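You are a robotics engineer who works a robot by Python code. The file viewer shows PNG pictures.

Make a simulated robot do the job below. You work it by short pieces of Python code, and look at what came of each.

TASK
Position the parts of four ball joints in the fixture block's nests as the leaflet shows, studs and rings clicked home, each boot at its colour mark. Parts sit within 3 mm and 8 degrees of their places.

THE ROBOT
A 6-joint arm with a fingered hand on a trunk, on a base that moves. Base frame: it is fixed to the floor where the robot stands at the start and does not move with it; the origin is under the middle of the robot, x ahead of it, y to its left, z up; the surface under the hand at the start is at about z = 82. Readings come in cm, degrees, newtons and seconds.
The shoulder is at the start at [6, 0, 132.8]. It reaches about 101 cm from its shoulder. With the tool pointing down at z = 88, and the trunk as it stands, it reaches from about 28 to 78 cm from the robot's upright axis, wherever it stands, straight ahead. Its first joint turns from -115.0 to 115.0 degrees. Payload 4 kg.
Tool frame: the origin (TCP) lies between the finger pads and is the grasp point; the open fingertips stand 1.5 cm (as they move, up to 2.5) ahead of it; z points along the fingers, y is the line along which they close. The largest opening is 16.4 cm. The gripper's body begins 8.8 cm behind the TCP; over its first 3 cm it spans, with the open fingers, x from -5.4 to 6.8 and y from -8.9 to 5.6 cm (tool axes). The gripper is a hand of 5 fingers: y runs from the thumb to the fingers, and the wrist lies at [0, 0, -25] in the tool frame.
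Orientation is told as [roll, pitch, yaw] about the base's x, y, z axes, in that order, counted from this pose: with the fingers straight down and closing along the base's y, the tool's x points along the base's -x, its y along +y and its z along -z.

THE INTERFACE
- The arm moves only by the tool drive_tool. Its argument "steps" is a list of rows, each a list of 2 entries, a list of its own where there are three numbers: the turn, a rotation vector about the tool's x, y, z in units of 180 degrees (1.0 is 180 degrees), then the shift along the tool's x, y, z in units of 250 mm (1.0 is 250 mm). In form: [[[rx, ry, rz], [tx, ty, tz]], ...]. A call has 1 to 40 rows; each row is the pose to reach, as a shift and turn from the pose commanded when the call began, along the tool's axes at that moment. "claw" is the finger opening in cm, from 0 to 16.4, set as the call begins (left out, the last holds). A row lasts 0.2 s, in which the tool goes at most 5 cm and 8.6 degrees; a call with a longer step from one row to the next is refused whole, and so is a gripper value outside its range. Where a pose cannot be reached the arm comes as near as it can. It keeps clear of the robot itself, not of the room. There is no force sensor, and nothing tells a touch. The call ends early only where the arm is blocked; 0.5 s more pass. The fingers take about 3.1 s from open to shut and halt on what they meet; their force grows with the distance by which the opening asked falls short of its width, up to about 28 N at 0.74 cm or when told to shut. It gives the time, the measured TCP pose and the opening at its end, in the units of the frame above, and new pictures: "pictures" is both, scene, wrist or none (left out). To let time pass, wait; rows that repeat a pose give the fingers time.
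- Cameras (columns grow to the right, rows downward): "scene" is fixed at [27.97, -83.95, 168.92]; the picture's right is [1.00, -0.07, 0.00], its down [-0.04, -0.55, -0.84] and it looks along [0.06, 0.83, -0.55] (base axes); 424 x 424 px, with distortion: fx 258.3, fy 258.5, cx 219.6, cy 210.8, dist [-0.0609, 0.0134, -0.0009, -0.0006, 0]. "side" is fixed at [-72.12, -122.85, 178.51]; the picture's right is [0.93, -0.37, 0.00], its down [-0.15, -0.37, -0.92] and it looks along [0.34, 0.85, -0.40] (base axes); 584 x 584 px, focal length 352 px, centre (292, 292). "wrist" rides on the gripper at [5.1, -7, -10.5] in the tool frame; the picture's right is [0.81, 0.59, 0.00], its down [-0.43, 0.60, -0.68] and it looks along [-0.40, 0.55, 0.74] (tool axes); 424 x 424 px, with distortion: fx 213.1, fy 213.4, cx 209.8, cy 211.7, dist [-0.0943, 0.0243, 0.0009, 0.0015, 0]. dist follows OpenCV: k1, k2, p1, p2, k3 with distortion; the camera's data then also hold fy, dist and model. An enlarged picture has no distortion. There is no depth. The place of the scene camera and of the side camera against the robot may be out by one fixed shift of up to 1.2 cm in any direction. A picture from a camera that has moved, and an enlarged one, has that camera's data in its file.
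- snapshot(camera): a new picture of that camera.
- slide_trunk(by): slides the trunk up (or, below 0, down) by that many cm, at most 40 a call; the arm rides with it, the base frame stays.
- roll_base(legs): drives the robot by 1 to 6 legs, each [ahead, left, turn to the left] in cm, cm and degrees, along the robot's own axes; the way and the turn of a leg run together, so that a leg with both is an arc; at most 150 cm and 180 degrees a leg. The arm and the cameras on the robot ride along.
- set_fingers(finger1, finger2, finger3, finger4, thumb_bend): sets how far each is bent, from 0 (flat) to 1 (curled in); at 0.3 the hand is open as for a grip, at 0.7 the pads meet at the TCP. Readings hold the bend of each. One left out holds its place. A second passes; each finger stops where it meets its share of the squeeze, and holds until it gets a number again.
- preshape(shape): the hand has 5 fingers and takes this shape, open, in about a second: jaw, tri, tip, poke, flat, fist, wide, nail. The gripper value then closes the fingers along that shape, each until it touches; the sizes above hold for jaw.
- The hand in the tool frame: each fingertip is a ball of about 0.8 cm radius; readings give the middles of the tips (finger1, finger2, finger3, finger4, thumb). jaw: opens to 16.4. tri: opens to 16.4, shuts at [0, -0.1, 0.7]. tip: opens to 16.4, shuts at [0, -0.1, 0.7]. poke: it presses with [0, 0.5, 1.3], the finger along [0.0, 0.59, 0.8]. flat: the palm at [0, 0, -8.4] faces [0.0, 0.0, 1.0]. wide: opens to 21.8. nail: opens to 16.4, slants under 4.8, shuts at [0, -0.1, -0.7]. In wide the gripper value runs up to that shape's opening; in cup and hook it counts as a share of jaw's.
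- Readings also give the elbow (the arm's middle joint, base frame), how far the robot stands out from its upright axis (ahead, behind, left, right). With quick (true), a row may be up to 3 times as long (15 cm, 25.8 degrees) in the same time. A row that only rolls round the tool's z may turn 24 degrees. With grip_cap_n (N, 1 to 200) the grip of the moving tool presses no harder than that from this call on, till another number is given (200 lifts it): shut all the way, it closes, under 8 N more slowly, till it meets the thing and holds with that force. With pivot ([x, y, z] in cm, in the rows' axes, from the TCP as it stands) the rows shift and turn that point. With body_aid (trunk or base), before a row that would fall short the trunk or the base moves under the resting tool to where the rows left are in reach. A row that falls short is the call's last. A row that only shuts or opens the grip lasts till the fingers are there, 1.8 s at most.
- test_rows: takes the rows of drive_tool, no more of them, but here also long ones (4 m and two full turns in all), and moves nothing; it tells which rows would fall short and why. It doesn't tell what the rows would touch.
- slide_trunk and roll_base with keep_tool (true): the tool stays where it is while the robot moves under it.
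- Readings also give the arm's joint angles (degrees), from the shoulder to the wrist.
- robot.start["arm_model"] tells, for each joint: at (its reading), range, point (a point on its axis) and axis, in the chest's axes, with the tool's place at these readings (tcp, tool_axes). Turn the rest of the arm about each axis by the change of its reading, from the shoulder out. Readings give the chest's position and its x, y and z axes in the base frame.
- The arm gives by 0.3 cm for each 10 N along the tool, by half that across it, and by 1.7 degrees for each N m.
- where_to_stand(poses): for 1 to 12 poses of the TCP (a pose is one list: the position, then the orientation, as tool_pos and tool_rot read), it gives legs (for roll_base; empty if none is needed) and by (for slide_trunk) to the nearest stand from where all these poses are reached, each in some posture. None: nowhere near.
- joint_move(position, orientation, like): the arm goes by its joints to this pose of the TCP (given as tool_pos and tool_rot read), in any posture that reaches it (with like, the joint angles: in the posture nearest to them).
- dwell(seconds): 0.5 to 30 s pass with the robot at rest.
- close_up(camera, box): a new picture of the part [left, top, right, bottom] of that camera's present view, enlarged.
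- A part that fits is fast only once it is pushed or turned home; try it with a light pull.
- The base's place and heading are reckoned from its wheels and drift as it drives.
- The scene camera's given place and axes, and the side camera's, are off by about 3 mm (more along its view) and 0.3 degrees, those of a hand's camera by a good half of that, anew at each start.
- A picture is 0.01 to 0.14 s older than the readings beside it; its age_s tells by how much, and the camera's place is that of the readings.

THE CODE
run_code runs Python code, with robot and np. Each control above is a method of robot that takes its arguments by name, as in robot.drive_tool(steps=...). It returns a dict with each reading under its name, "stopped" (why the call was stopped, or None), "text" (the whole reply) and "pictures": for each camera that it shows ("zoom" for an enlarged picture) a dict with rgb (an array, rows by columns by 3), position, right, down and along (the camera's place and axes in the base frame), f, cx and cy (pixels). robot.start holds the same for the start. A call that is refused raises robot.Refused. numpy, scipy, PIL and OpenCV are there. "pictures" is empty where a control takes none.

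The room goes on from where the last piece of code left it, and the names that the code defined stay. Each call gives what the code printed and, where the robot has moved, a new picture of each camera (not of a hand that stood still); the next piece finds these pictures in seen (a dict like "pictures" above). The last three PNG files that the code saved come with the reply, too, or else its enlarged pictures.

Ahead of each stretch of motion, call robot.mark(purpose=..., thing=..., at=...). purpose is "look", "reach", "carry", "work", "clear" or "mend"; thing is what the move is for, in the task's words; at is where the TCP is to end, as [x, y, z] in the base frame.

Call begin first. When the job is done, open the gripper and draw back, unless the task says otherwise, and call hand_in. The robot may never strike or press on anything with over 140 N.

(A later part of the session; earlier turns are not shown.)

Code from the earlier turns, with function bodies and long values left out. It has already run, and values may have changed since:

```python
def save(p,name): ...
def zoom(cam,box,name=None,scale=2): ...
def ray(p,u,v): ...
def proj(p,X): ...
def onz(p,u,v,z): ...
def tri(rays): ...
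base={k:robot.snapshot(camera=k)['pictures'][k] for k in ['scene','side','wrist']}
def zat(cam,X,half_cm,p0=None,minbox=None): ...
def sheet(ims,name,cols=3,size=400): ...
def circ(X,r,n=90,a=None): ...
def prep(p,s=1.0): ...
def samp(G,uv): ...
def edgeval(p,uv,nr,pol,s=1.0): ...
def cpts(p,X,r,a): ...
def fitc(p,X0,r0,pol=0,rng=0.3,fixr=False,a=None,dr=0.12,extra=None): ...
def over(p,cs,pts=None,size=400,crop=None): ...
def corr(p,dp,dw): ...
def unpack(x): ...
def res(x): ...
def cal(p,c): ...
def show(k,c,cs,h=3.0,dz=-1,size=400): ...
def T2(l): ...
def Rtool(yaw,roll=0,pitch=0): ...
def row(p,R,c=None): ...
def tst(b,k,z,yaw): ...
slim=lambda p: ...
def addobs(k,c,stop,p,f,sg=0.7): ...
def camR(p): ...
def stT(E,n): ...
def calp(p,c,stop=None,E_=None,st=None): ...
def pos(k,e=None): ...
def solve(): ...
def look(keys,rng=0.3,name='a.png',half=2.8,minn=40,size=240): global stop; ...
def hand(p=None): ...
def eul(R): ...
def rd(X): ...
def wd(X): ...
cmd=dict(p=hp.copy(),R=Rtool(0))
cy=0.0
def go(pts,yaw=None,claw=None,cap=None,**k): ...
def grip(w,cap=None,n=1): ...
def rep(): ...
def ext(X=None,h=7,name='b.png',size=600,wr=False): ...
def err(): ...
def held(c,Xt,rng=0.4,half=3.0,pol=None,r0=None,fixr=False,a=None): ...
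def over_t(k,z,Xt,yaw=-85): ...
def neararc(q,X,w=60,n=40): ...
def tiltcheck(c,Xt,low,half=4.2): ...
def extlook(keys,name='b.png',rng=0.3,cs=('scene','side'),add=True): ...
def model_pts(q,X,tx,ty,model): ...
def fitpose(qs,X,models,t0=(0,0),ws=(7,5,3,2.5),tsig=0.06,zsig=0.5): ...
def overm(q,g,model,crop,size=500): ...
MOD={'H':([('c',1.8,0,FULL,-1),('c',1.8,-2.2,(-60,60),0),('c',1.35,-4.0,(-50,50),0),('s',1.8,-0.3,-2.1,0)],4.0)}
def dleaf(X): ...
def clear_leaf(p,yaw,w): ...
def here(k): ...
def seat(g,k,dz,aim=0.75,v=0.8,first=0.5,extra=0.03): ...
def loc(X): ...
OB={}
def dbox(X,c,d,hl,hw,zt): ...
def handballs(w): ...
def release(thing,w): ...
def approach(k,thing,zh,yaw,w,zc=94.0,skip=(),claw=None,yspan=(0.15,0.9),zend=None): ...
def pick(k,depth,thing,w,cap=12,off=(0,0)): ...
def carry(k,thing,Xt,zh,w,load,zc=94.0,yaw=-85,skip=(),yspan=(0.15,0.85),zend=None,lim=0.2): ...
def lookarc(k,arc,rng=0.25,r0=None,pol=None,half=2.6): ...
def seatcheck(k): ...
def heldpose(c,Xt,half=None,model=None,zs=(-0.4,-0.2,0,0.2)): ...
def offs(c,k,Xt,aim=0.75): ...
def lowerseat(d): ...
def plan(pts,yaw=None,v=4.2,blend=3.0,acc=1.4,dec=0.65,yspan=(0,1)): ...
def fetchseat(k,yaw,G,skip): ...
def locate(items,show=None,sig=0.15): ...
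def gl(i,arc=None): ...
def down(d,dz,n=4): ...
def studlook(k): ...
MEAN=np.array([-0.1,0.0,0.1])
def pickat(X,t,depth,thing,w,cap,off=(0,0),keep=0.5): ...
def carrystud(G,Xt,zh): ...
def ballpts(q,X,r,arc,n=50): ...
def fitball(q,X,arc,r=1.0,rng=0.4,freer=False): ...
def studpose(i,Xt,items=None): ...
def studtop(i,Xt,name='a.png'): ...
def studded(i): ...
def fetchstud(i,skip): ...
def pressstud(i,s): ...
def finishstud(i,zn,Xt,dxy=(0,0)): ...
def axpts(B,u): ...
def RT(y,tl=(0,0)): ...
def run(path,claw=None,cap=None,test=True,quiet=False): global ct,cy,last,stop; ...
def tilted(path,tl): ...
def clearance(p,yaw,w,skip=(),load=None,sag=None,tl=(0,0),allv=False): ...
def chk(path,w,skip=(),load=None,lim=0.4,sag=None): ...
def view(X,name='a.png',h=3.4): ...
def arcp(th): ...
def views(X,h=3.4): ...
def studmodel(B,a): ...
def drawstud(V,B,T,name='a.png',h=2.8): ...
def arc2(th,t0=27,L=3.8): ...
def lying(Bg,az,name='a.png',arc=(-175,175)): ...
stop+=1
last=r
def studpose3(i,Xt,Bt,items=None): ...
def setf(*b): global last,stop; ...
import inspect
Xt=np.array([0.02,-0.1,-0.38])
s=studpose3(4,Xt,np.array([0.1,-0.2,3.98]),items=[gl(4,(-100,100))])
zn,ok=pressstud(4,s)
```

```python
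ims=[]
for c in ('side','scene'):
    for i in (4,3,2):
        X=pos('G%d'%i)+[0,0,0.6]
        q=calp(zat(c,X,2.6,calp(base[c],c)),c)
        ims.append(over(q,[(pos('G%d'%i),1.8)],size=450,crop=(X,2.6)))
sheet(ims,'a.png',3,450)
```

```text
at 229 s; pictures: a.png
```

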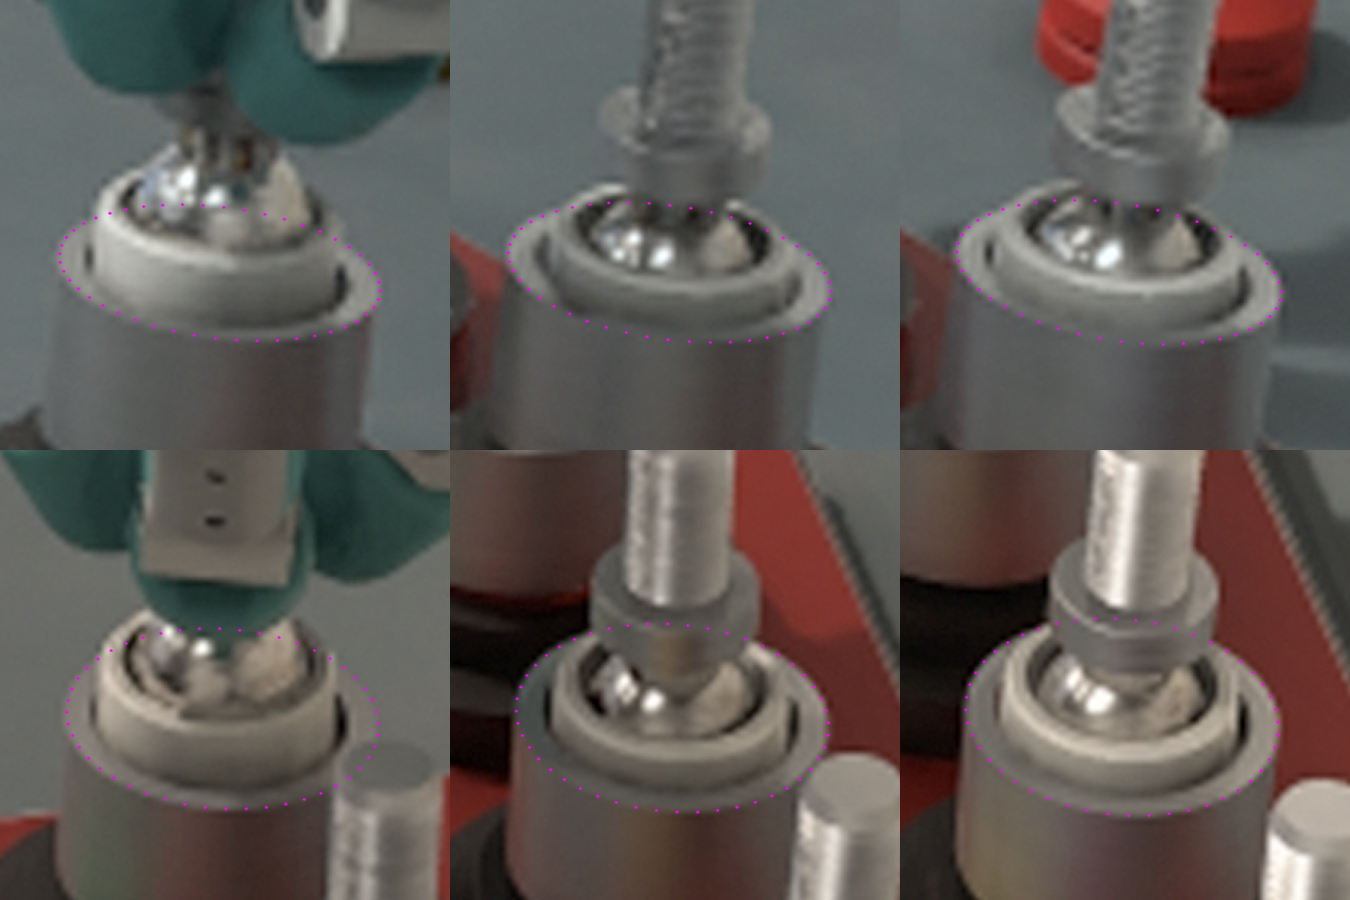

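```python
p=cmd['p'].copy(); p[:2]+=[-0.03,-0.05]
robot.mark(purpose='work',thing='stud',at=[p[0],p[1],92.5])
run([(np.r_[p[:2],z],cy) for z in (93.0,92.6,92.2,91.9,91.7,91.6)])
Xt=np.array([0,0,-1.1]); top,t=studtop(4,Xt,'b.png'); print(last['fingertips'])
```

```text
t 230.9 n 6 cmd [50.19 27.8  91.6 ] err [-0.2   0.19  0.81] rot [  0.22  -0.09 -85.08] w 0.32 
locate [-0.17  0.09 -0.07] [(18, 0.15)]
top [50.09 27.83 93.51] r 0.495 66 tool [-0.18  0.09 -1.1 ] | on axis: height over housing 4.56 side [0.07 0.1 ] true err [-0.03  0.11  0.89]
[[1.7, -0.64, 0.59], [0.63, 0.82, 0.69], [-0.61, 0.88, 0.72], [-1.64, -0.59, 0.69], [0.0, -1.07, 0.72]]
at 231 s; pictures: scene, wrist, side, b.png
```

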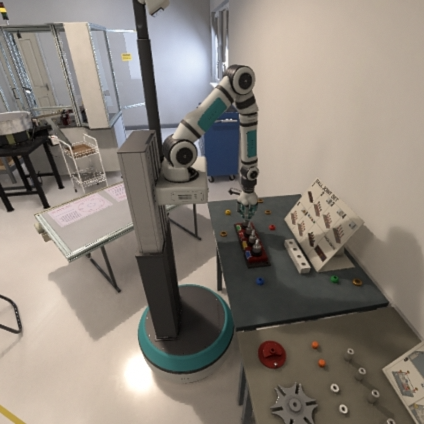

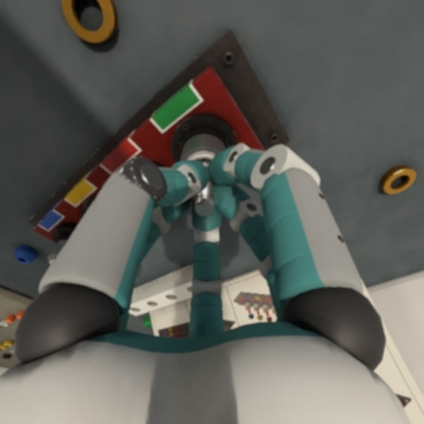

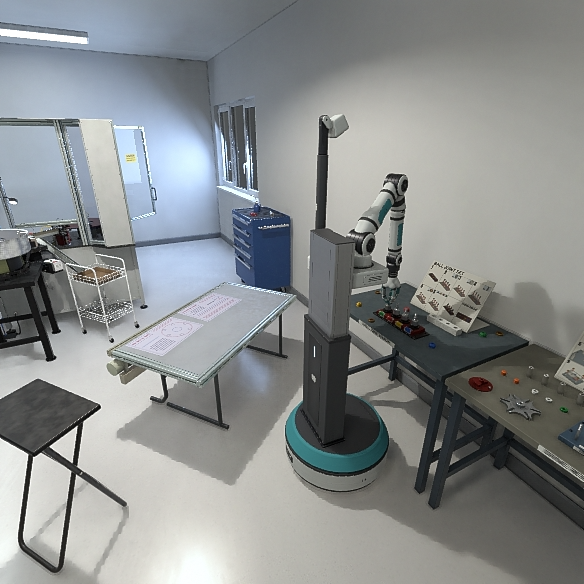

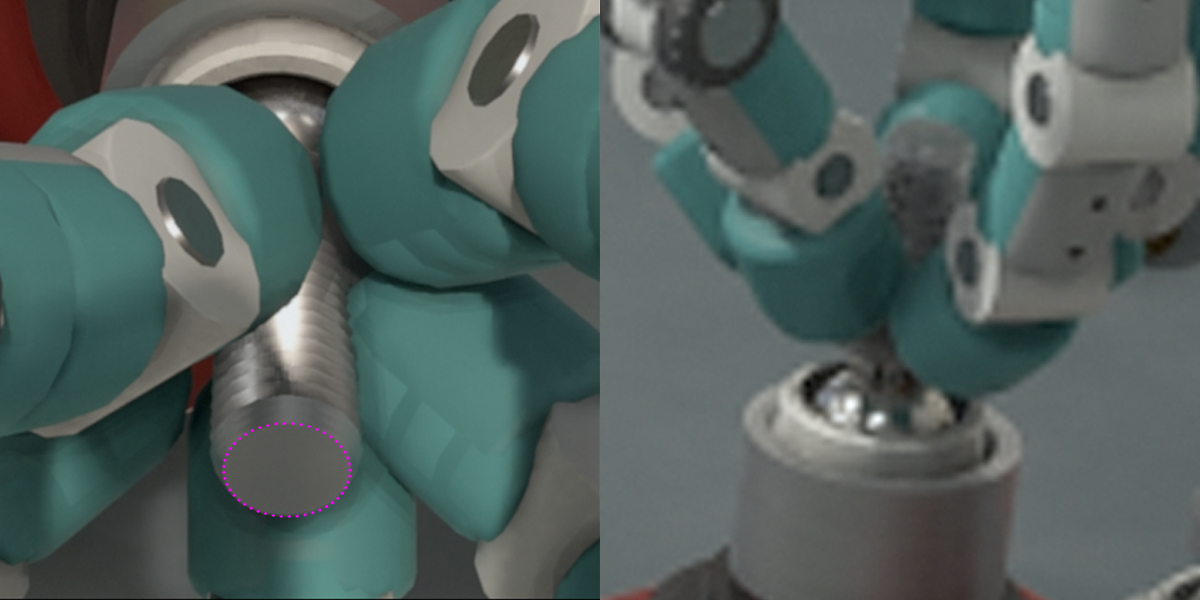

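```python
def cmpballs(ids=(4,3,2),name='a.png'):
    ims=[]
    for c in ('side','scene'):
        for i in ids:
            X=pos('G%d'%i)+[0,0,0.6]
            q=calp(zat(c,X,2.6,calp(base[c],c)),c)
            ims.append(over(q,[(pos('G%d'%i),1.8)],size=450,crop=(X,2.6)))
    sheet(ims,name,len(ids),450)
cmpballs()
```

```text
at 231 s; pictures: a.png
```

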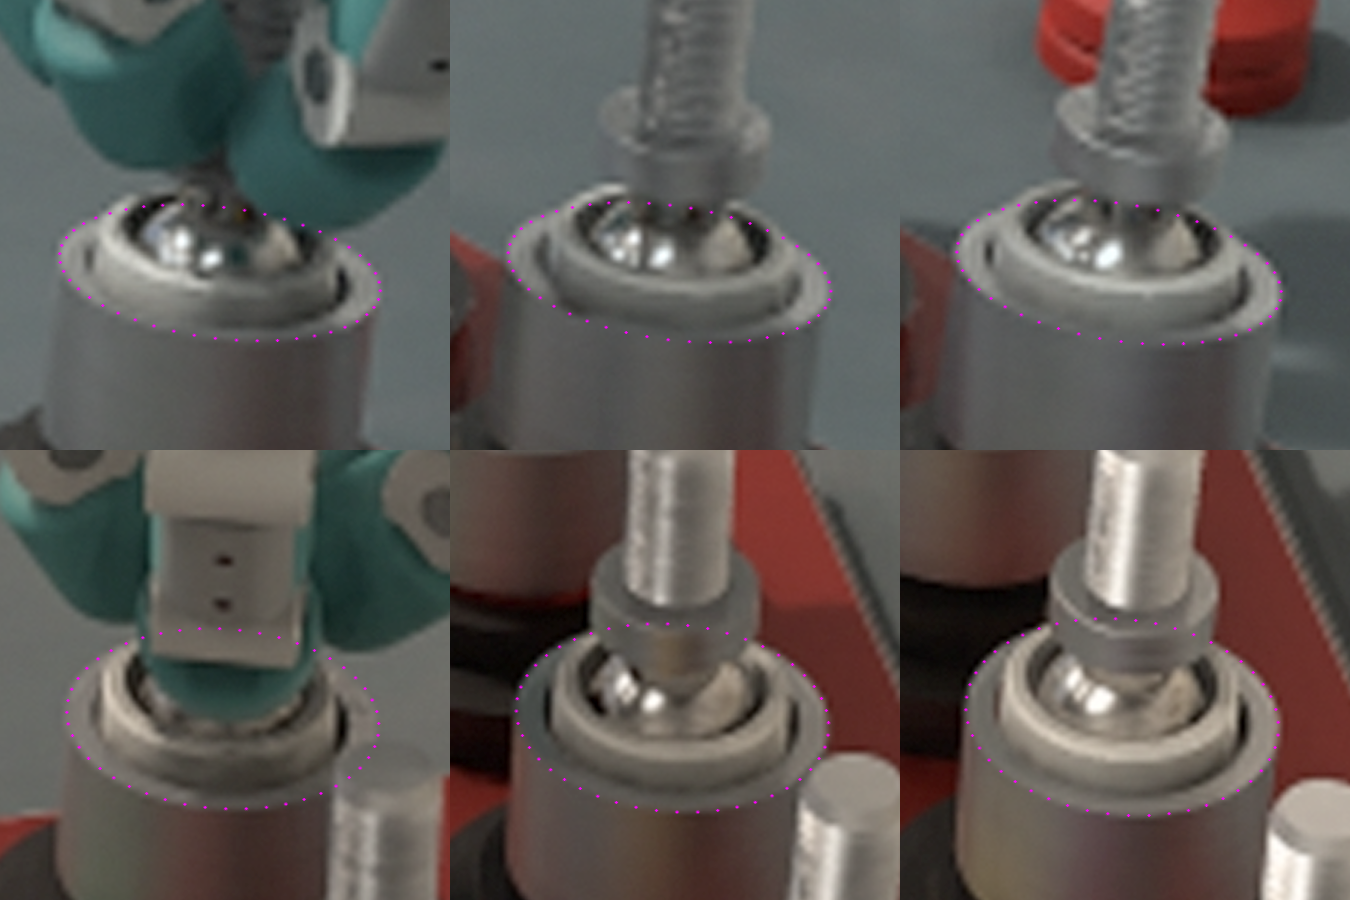

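```python
zn=92.39; p=cmd['p'].copy()
run([(np.r_[p[:2],z],cy) for z in (zn-0.2,zn+0.25,zn+0.5)])
top,t=studtop(4,Xt,'b.png'); cmpballs()
```

```text
t 231.9 n 3 cmd [50.19 27.8  92.89] err [-0.16 -0.04  0.13] rot [  0.08  -0.15 -85.03] w 0.37 
locate [-0.13 -0.09 -0.05] [(23, 0.21)]
top [49.74 27.69 94.12] r 0.491 77 tool [-0.06 -0.3  -1.1 ] | on axis: height over housing 4.76 side [-0.03 -0.05] true err [-0.03  0.06  0.18]
at 232 s; pictures: scene, wrist, side, b.png, a.png
```

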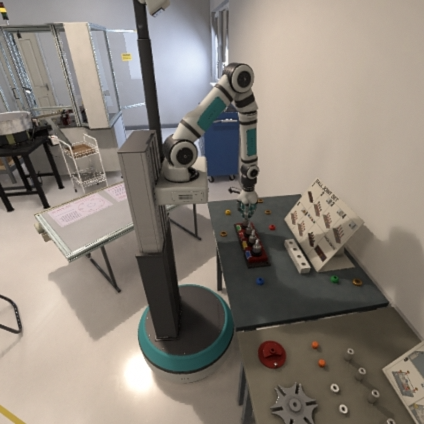

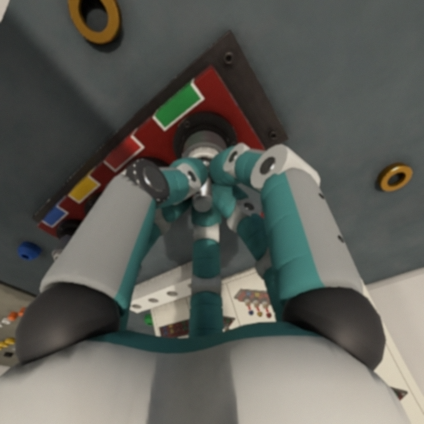

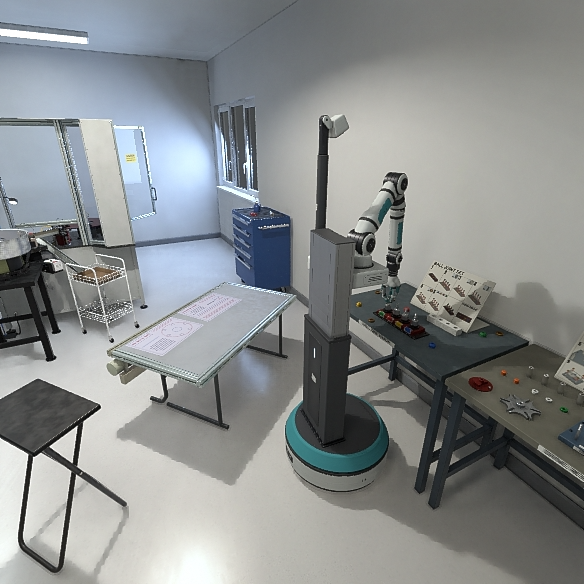

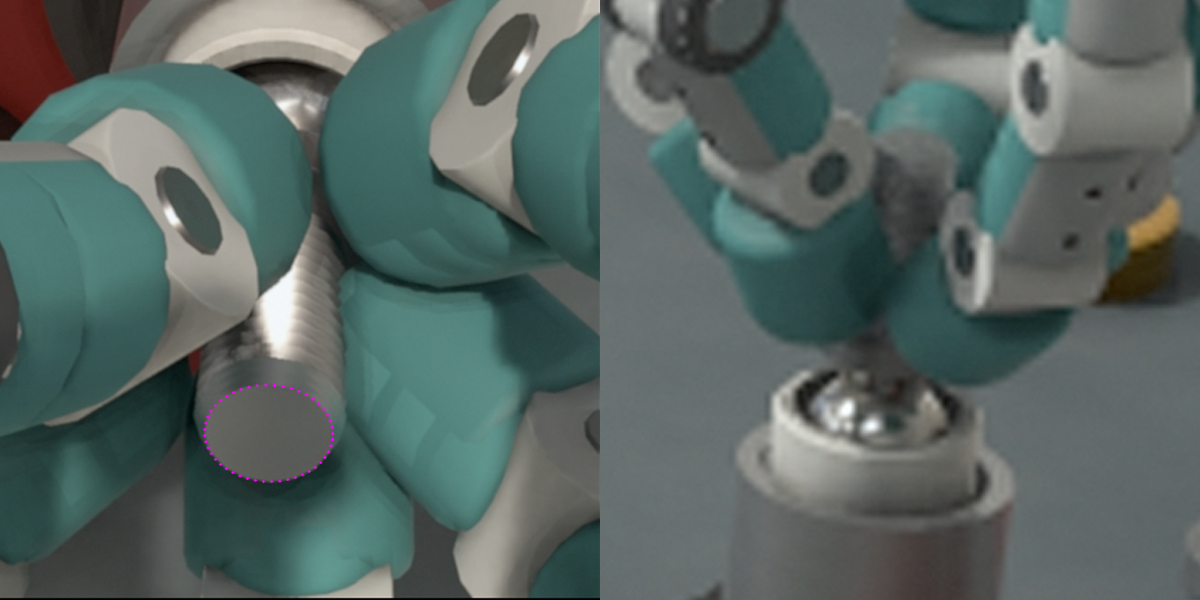

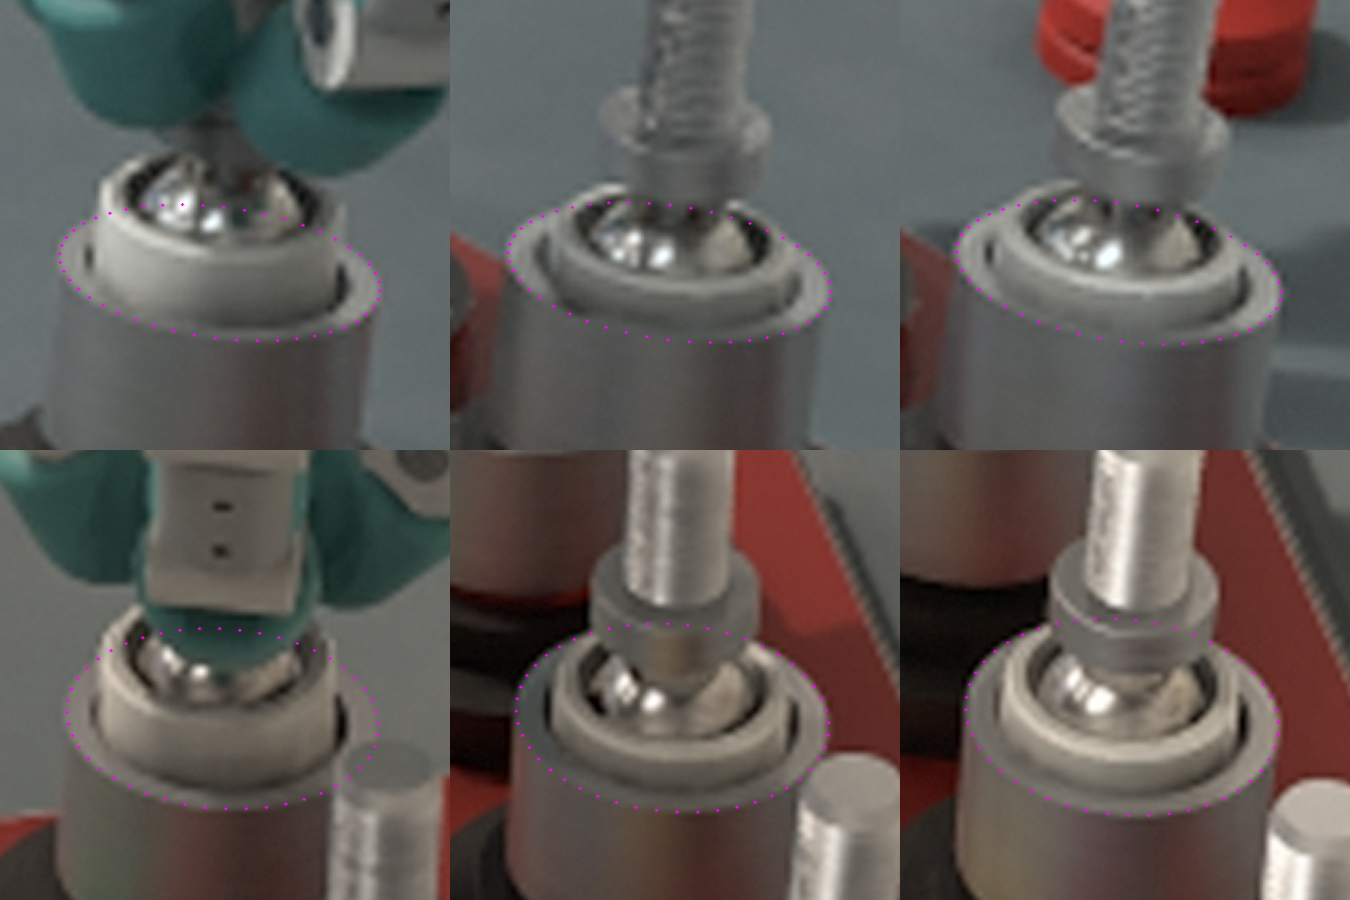

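```python
p=cmd['p'].copy()
run([(np.r_[p[:2],z],cy) for z in (zn+0.15,zn-0.1)])
robot.mark(purpose='clear',thing='stud',at=(cmd['p']+[0,0,4]).tolist())
setf(.615,.615,.615,.615,.615); studded(4)
top,t=studtop(4,np.array([0,-0.05,-1.15]),'b.png'); cmpballs()
```

```text
t 232.5 n 2 cmd [50.19 27.8  92.29] err [0.01 0.01 0.38] rot [  0.08  -0.12 -85.04] w 0.36 
t 233.7 r [2.65, 2.58, 2.57, 2.63, 2.72] z [0.54, 0.66, 0.69, 0.61, 0.67] [0.61, 0.61, 0.61, 0.61, 0.61]
locate [ 0.03 -0.01 -0.01] [(17, 0.22)]
top [50.18 27.78 93.57] r 0.493 74 tool [-0.08 -0.02 -1.15] | on axis: height over housing 4.43 side [0.06 0.09] true err [-0.02  0.02  0.39]
at 234 s; pictures: scene, wrist, side, b.png, a.png
```

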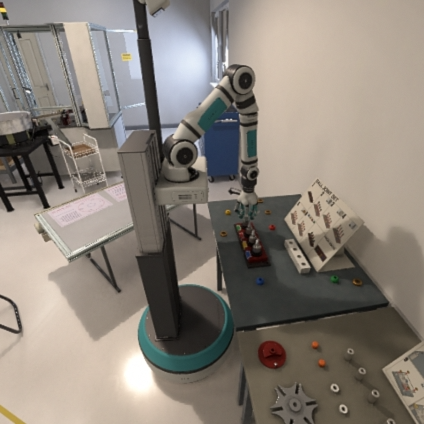

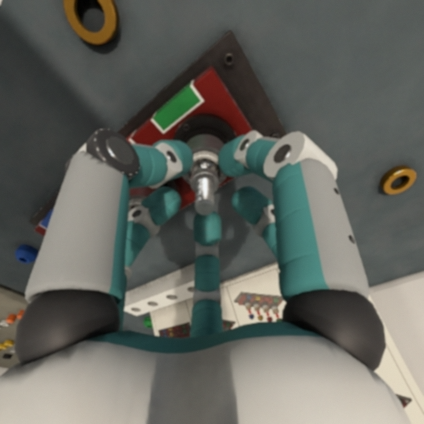

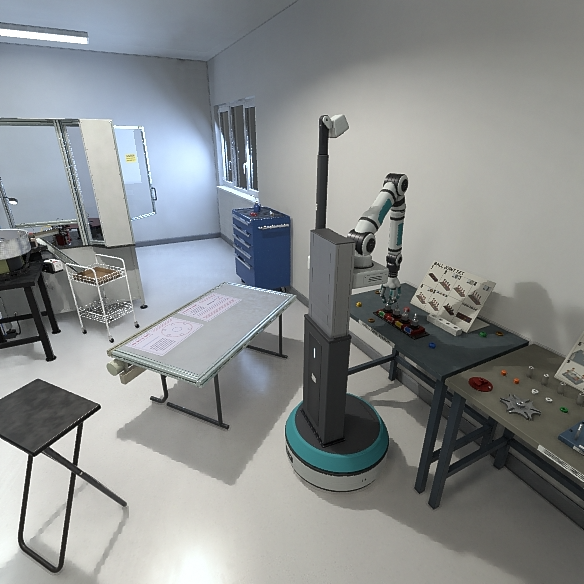

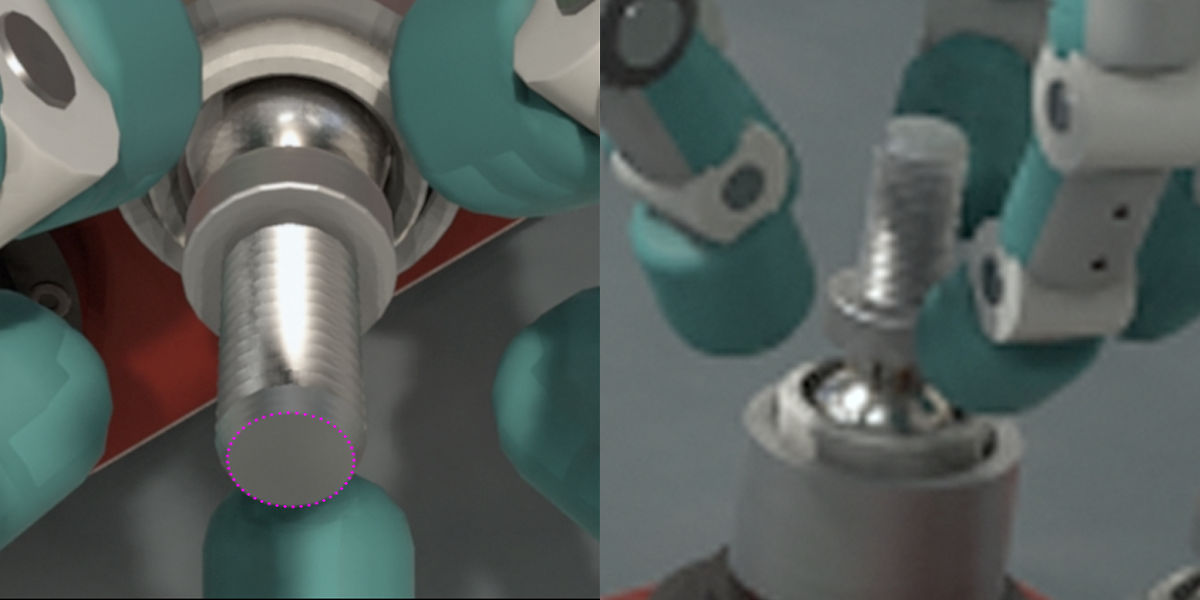

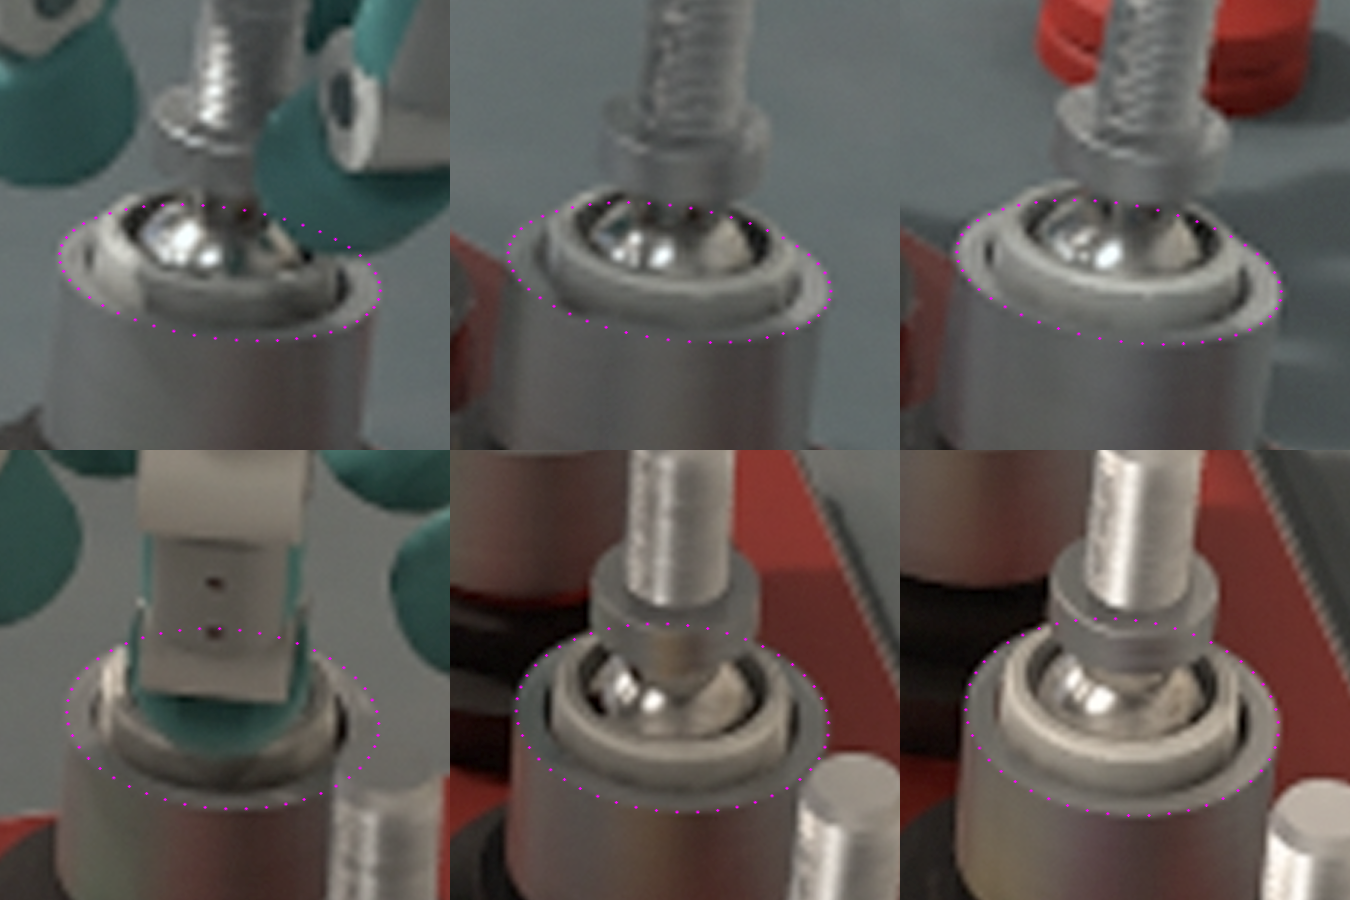

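```python
robot.mark(purpose='clear',thing='stud',at=(cmd['p']+[0,0,4]).tolist())
r=robot.slide_trunk(by=4.0); last=r; stop+=1; print(r['text'])
cmd['p']=cmd['p']+[0,0,4.0]; hp,hR=hand(); print(hp-cmd['p'],eul(hR))
look(['R1','R2','G4'],rng=0.3); solve(); print(pos('R1'),pos('R2'))
```

```text
t: 234.7
tool_pos: [50.02, 27.86, 96.37]
tool_rot: [0.0, 0.1, -85.1]
width: 1.65
shape: fingers
bend: [0.61, 0.61, 0.61, 0.61, 0.61]
fingertips: [[2.51, -0.85, 0.54], [1.54, 2.07, 0.66], [-1.49, 2.1, 0.69], [-2.51, -0.78, 0.61], [-0.02, -2.72, 0.67]]
joint angles: [-21.6, 39.9, 0.0, 135.2, 0.7, 5.0, 16.0]
elbow: [42.74, 25.09, 161.51]
trunk travel left (down, up): [-89.6, 9.4]
robot x, y, heading: [12.86, 15.33, -0.4]
stands out: [43.1, 32.1, 30.8, 30.8]
chest position: [13.37, 15.76, 136.77]
chest axes: [[1.0, 0.0001, -0.0013], [-0.0001, 1.0, -0.0015], [0.0013, 0.0015, 1.0]]
[-0.16  0.11  0.08] [ -0.01  -0.06 -85.09]
R1 d [-0.1   0.05] r 1.069 n 81 
R2 d [-0.11  0.03] r 1.070 n 90 
G4 d [-0.15  0.02] r 1.796 n 44 
[37.42 25.13 83.2 ] [65.94 44.2  83.2 ]
at 235 s; pictures: scene, wrist, side, a.png
```

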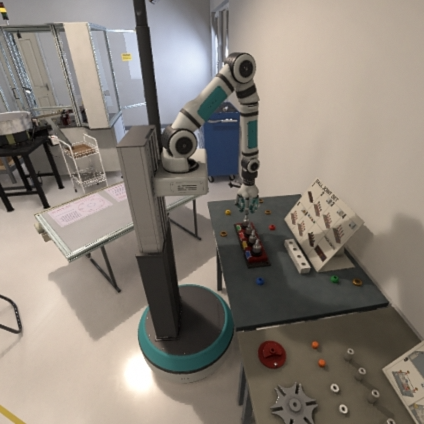

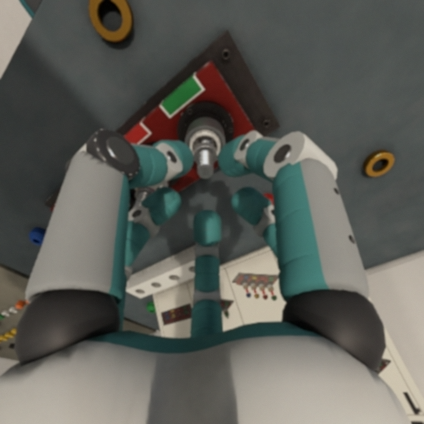

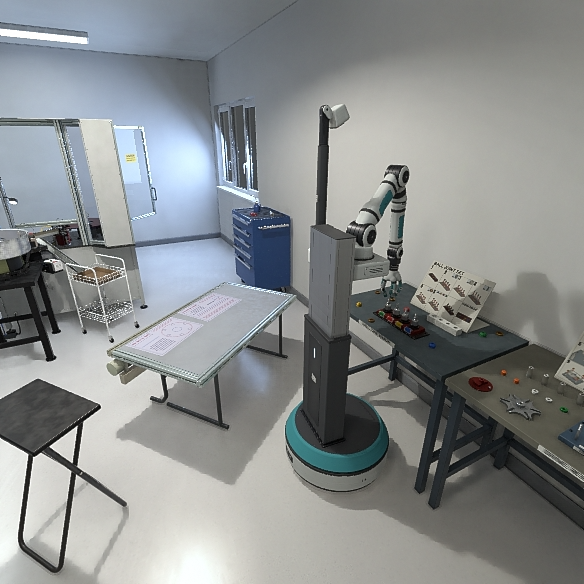

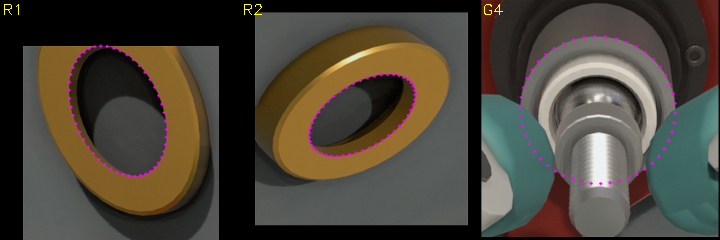

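```python
X=rd(pos('R1')); X[:2]+=[0.1,0.0]; p=cmd['p'].copy(); print(X)
path=plan([[44.0,26.8,96.0],[X[0]+0.5,X[1],89.5],[X[0],X[1],86.2]],-85,blend=3)
chk(path,4.8,())
print(robot.test_rows(steps=[row(q,RT(y)) for q,y in path]+[row([X[0],X[1],83.7],RT(-85))])['text'])
robot.mark(purpose='reach',thing='ring',at=[X[0],X[1],83.75]); run(path,4.8)
print(last['shape'],last['fingertips'],last['trunk travel left (down, up)'] if 'trunk travel left (down, up)' in last else list(last))
look(['R1'],rng=0.3); solve(); view(rd(pos('R1')),'b.png',4)
```

```text
[37.87 25.57 83.2 ]
least clearance (1.17, 'G4') at 2 of 9
every row is in reach
fingertips at the last pose, as now bent (base frame): [[36.6, 27.9, 83.2], [39.6, 27.2, 83.1], [39.9, 24.2, 83.1], [37.1, 22.9, 83.1], [34.9, 25.3, 83.1]]
t 237.0 n 9 cmd [37.87 25.57 86.2 ] err [-0.14  0.01  0.34] rot [ -0.02  -0.12 -85.03] w 4.75 
tri [[10.93, -3.53, -0.73], [1.86, 2.55, 0.72], [-1.9, 2.62, 0.73], [-11.27, -3.73, -1.13], [0.01, -3.18, 0.67]] [-89.6, 9.4]
R1 d [ 0.03 -0.05] r 1.073 n 84
at 237 s; pictures: scene, wrist, side, a.png, b.png
```

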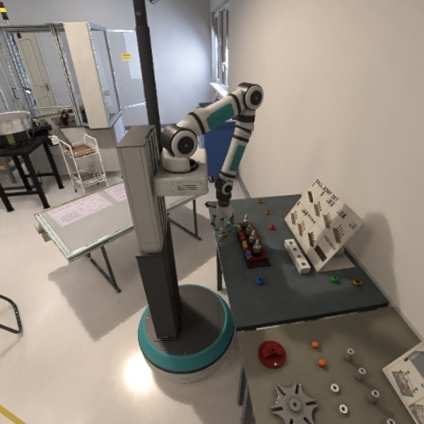

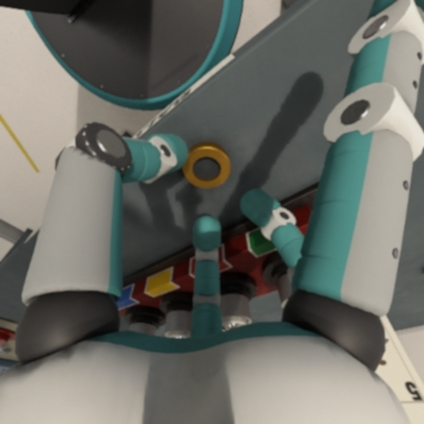

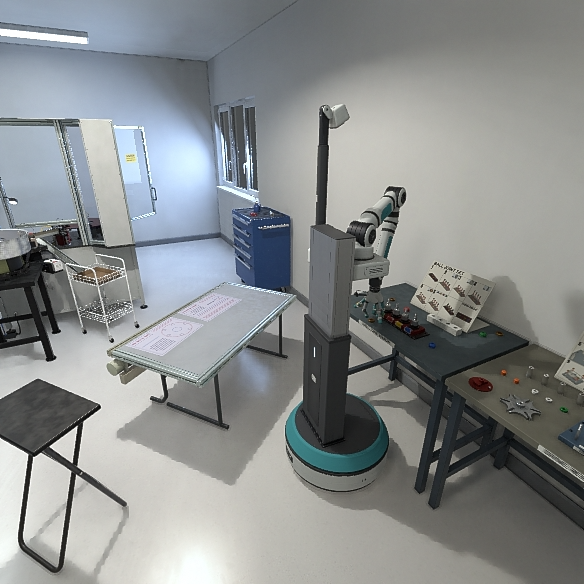

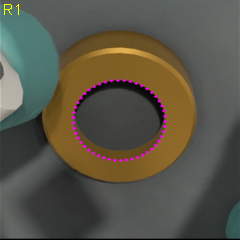

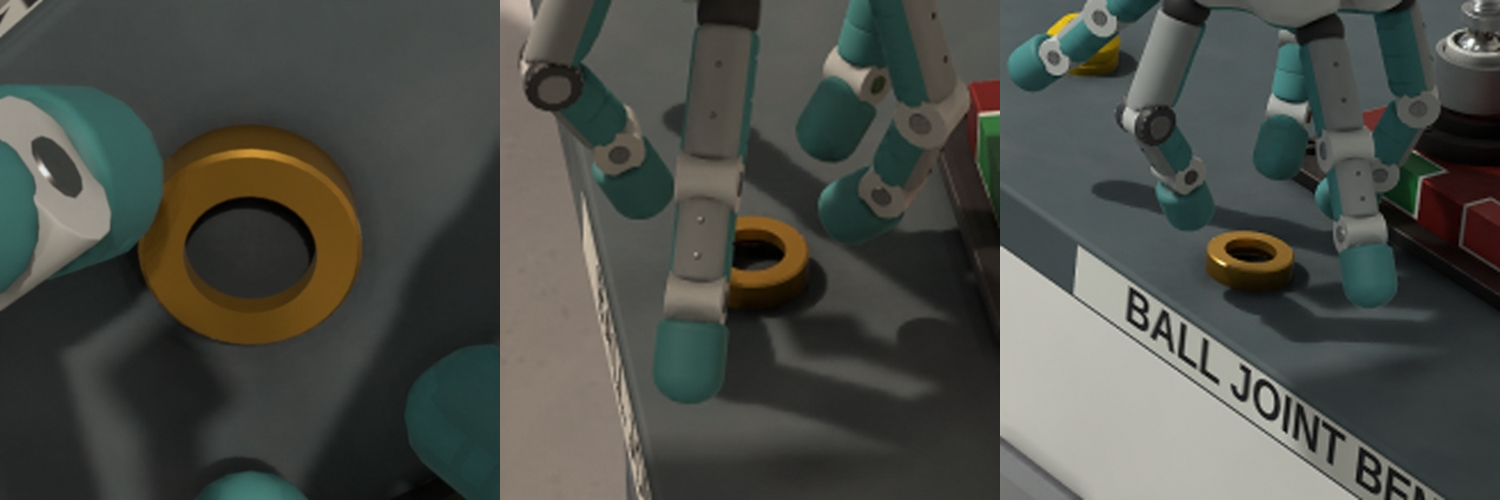

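```python
p0=robot.snapshot(camera='wrist')['pictures']['wrist']; q0=calp(p0,'wrist',None,st=0); X=here('R1'); print(X,rd(pos('R1')))
q=calp(zat('wrist',X-[0,0,0.4],2.4,q0),'wrist',None,st=0)
f=fitc(q,X,1.07,1,rng=0.15,dr=0.04); X=f['X']; print(f['X'],f['r'],f['n'])
d=q['position']-X; a0=np.arctan2(d[1],d[0])
def scan(r,zs,arc,pol=0):
    a=a0+np.radians(np.linspace(arc[0],arc[1],40)); out=[]
    for z in zs:
        u,n=cpts(q,X+[0,0,z],r,a); out.append(edgeval(q,u,n,pol).mean())
    return np.array(out)
zs=np.arange(-1.3,0.25,0.02)
for r_,arc in ((1.8,(-45,45)),(1.7,(-45,45)),(1.07,(150,210))):
    v=scan(r_,zs,arc); print(r_,[(round(z,2),round(x,1)) for z,x,a,b in zip(zs[1:-1],v[1:-1],v[:-2],v[2:]) if x>a and x>b and x>0.8])
for z in (0,-0.1):
    rs=np.arange(1.5,2.0,0.01); v=np.array([scan(r_,[z],(70,290))[0] for r_ in rs]); print(z,rs[v.argmax()])
sheet([over(q,[(X,1.07),(X,1.7),(X-[0,0,.1],1.8),(X-[0,0,.9],1.8)],size=900,crop=(X-[0,0,.4],2.4))],'a.png',1,900)
```

```text
[37.78 25.53 83.23] [37.78 25.56 83.21]
[37.79 25.53 83.23] 1.0735195887103604 82
1.8 [(np.float64(-0.96), np.float64(6.2)), (np.float64(-0.84), np.float64(1.8)), (np.float64(-0.1), np.float64(10.3)), (np.float64(0.16), np.float64(6.3))]
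1.7 [(np.float64(-1.2), np.float64(5.2)), (np.float64(-0.32), np.float64(9.4)), (np.float64(-0.04), np.float64(7.1))]
1.07 [(np.float64(-0.42), np.float64(5.7)), (np.float64(0.0), np.float64(3.6))]
0 1.7200000000000002
-0.1 1.8000000000000003
at 237 s; pictures: a.png
```

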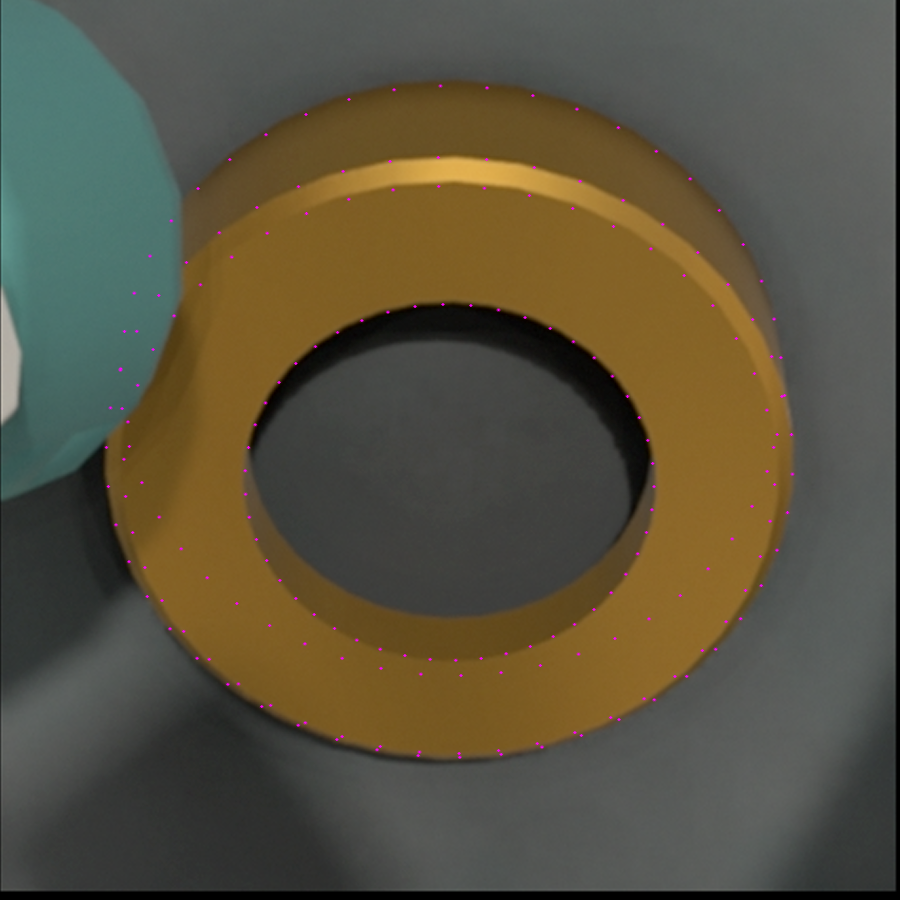

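```python
MOD['R']=([('c',1.07,0,(0,360),0),('c',1.8,-0.1,(-70,70),0),('c',1.8,-0.1,(100,260),-1),('c',1.8,-0.95,(-50,50),0),('c',1.07,-0.42,(130,230),0)],0.95)
def dive(k,ztrue,thing,w,keep=0.4,off=(0,0)):
    X=here(k); t=X-rd(pos(k)); e=err()-t; e=keep*e+(1-keep)*MEAN
    tgt=np.r_[rd(pos(k))[:2],ztrue]-e-Rtool(cy)@np.array([off[0],off[1],0]); h=cmd['p'][2]-tgt[2]
    robot.mark(purpose='reach',thing=thing,at=tgt.tolist())
    go([tgt+[0,0,h*0.55],tgt],v=1.6,dec=0.4,claw=w)
dive('R1',83.74,'ring',4.4)
g=heldpose('R',hand()[1].T@(rd(pos('R1'))-hand()[0]),zs=(0,)); print(last['fingertips'])
view(rd(pos('R1')),'b.png',3.5); sheet([g['im']],'a.png',1,500)
```

```text
t 238.4 n 5 cmd [37.89 25.54 83.55] err [-0.08 -0.06  0.13] rot [  0.07  -0.1  -85.  ] w 4.44 
held R top [37.83 25.48 83.18] tool [0.   0.02 0.51] lean deg [0.06 0.18] bottom [37.83 25.48 82.23] n 200/215 rms 0.28 [200]
[[11.17, -3.55, -0.9], [1.74, 2.33, 0.65], [-1.69, 2.39, 0.61], [-11.27, -3.73, -1.13], [-0.01, -3.02, 0.6]]
at 238 s; pictures: scene, wrist, side, b.png, a.png
```

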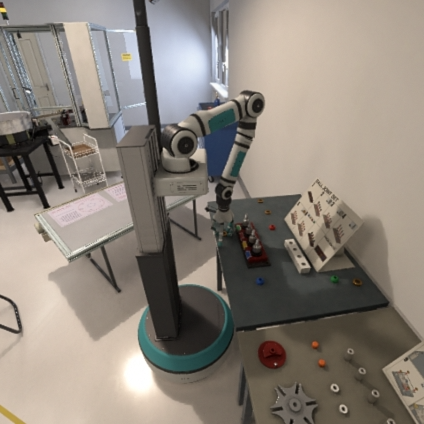

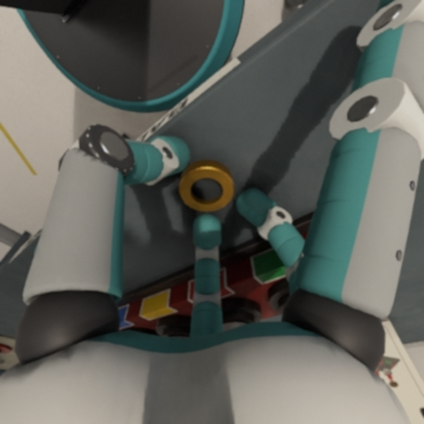

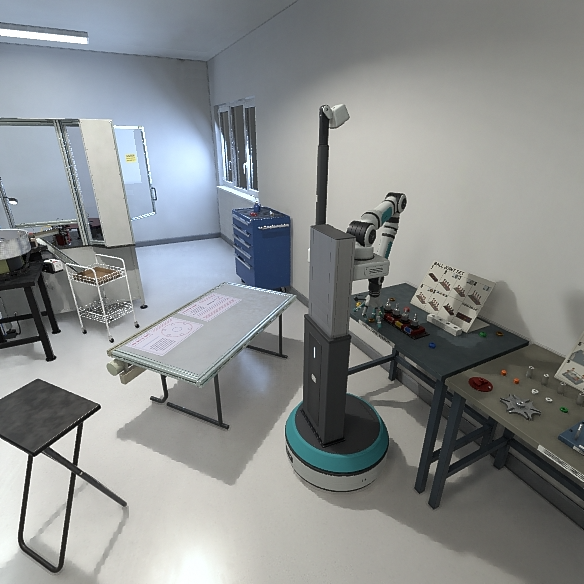

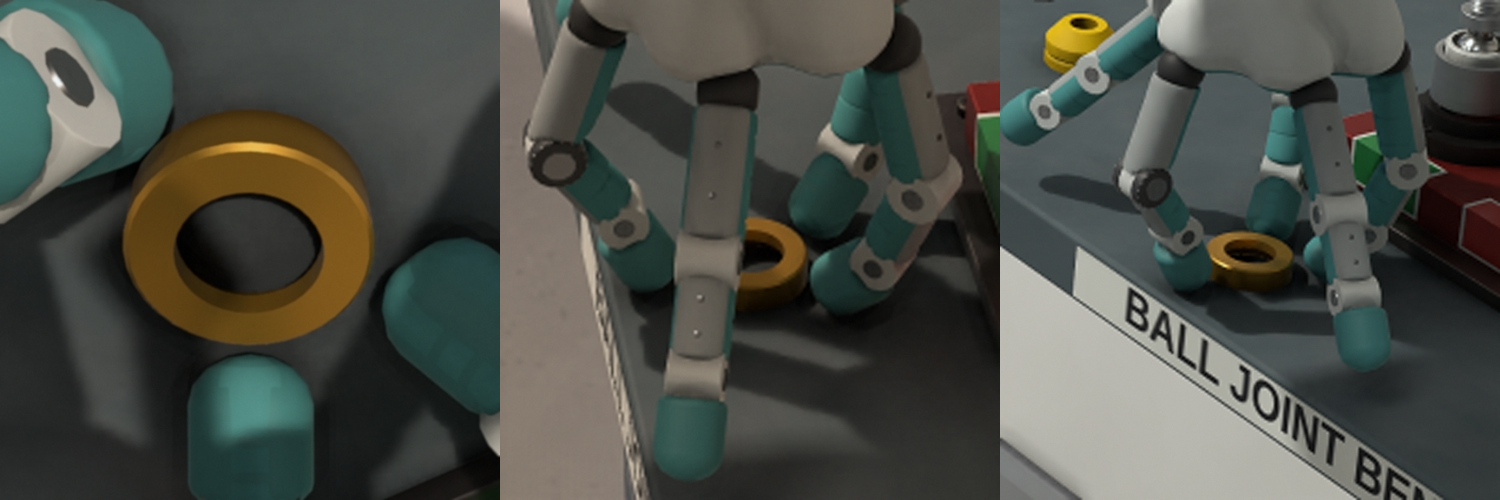

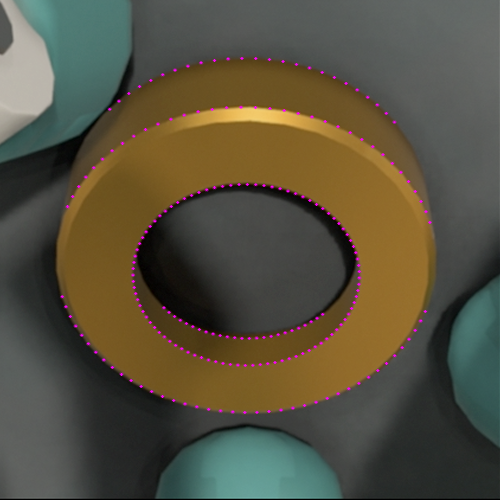

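```python
r=grip(0,cap=12); print(r['fingertips'])
g=heldpose('R',np.array([0,0,0.5]),zs=(-0.1,0,0.1)); sheet([g['im']],'a.png',1,500)
```

```text
t 239.5 n 1 cmd [37.89 25.54 83.55] err [-0.09 -0.06  0.17] rot [  0.06  -0.09 -85.  ] w 3.16 
[[10.57, -3.48, -0.49], [1.3, 1.93, 0.61], [-1.3, 1.96, 0.62], [-10.88, -3.46, -0.89], [-0.04, -2.2, 0.61]]
held R top [37.79 25.47 83.2 ] tool [-0.   -0.01  0.52] lean deg [-0.02 -0.08] bottom [37.79 25.48 82.25] n 177/215 rms 0.26 [177, 177, 177]
at 239 s; pictures: scene, wrist, side, a.png
```

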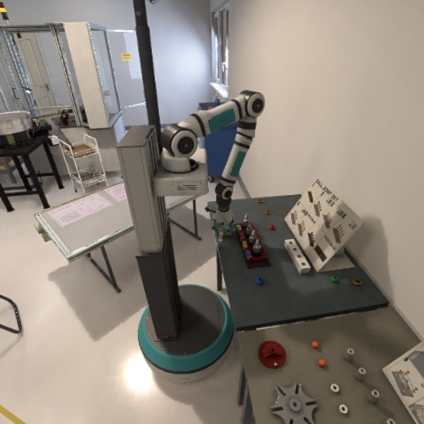

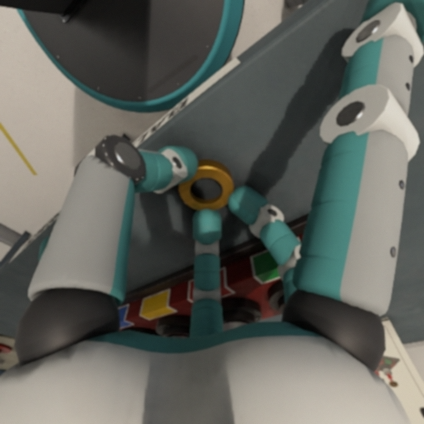

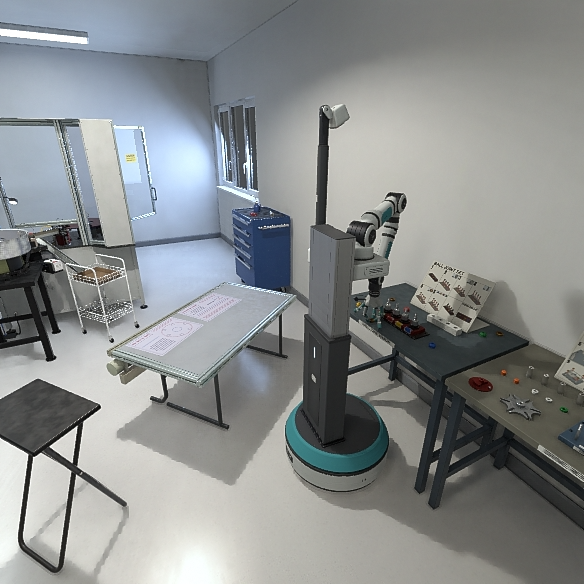

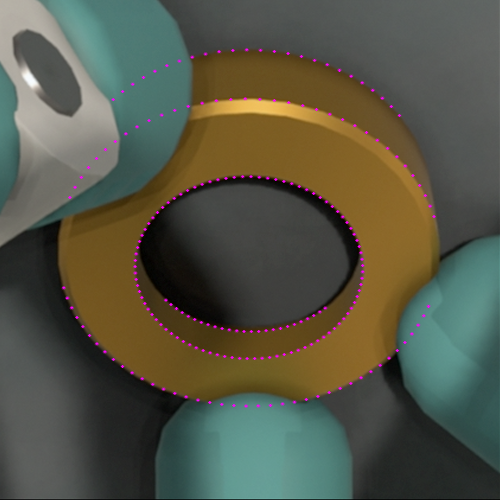

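```python
Xt=g['tool']; OB.pop('R1',None); p=cmd['p'].copy()
T=rd(pos('G4')); robot.mark(purpose='carry',thing='ring',at=[T[0],T[1],90.7])
run([(p+[0,0,z],cy) for z in (0.5,1.3,2.1)])
g=heldpose('R',Xt,zs=(0,0.2,0.4)); print(last['fingertips']); sheet([g['im']],'a.png',1,500); view(g['X'],'b.png',3.5)
```

```text
t 240.6 n 3 cmd [37.89 25.54 85.65] err [-0.07 -0.01  0.09] rot [  0.02  -0.19 -85.01] w 2.19 
held R top [37.5  25.64 84.5 ] tool [ 0.15 -0.32  1.24] lean deg [-0.78  6.25] bottom [37.51 25.54 83.55] n 39/215 rms 0.73 [35, 27, 39]
[[11.0, -3.66, -0.82], [1.08, 1.59, 0.68], [-1.15, 1.51, 0.74], [-11.02, -3.61, -0.85], [0.04, -1.88, 0.65]]
at 241 s; pictures: scene, wrist, side, a.png, b.png
```

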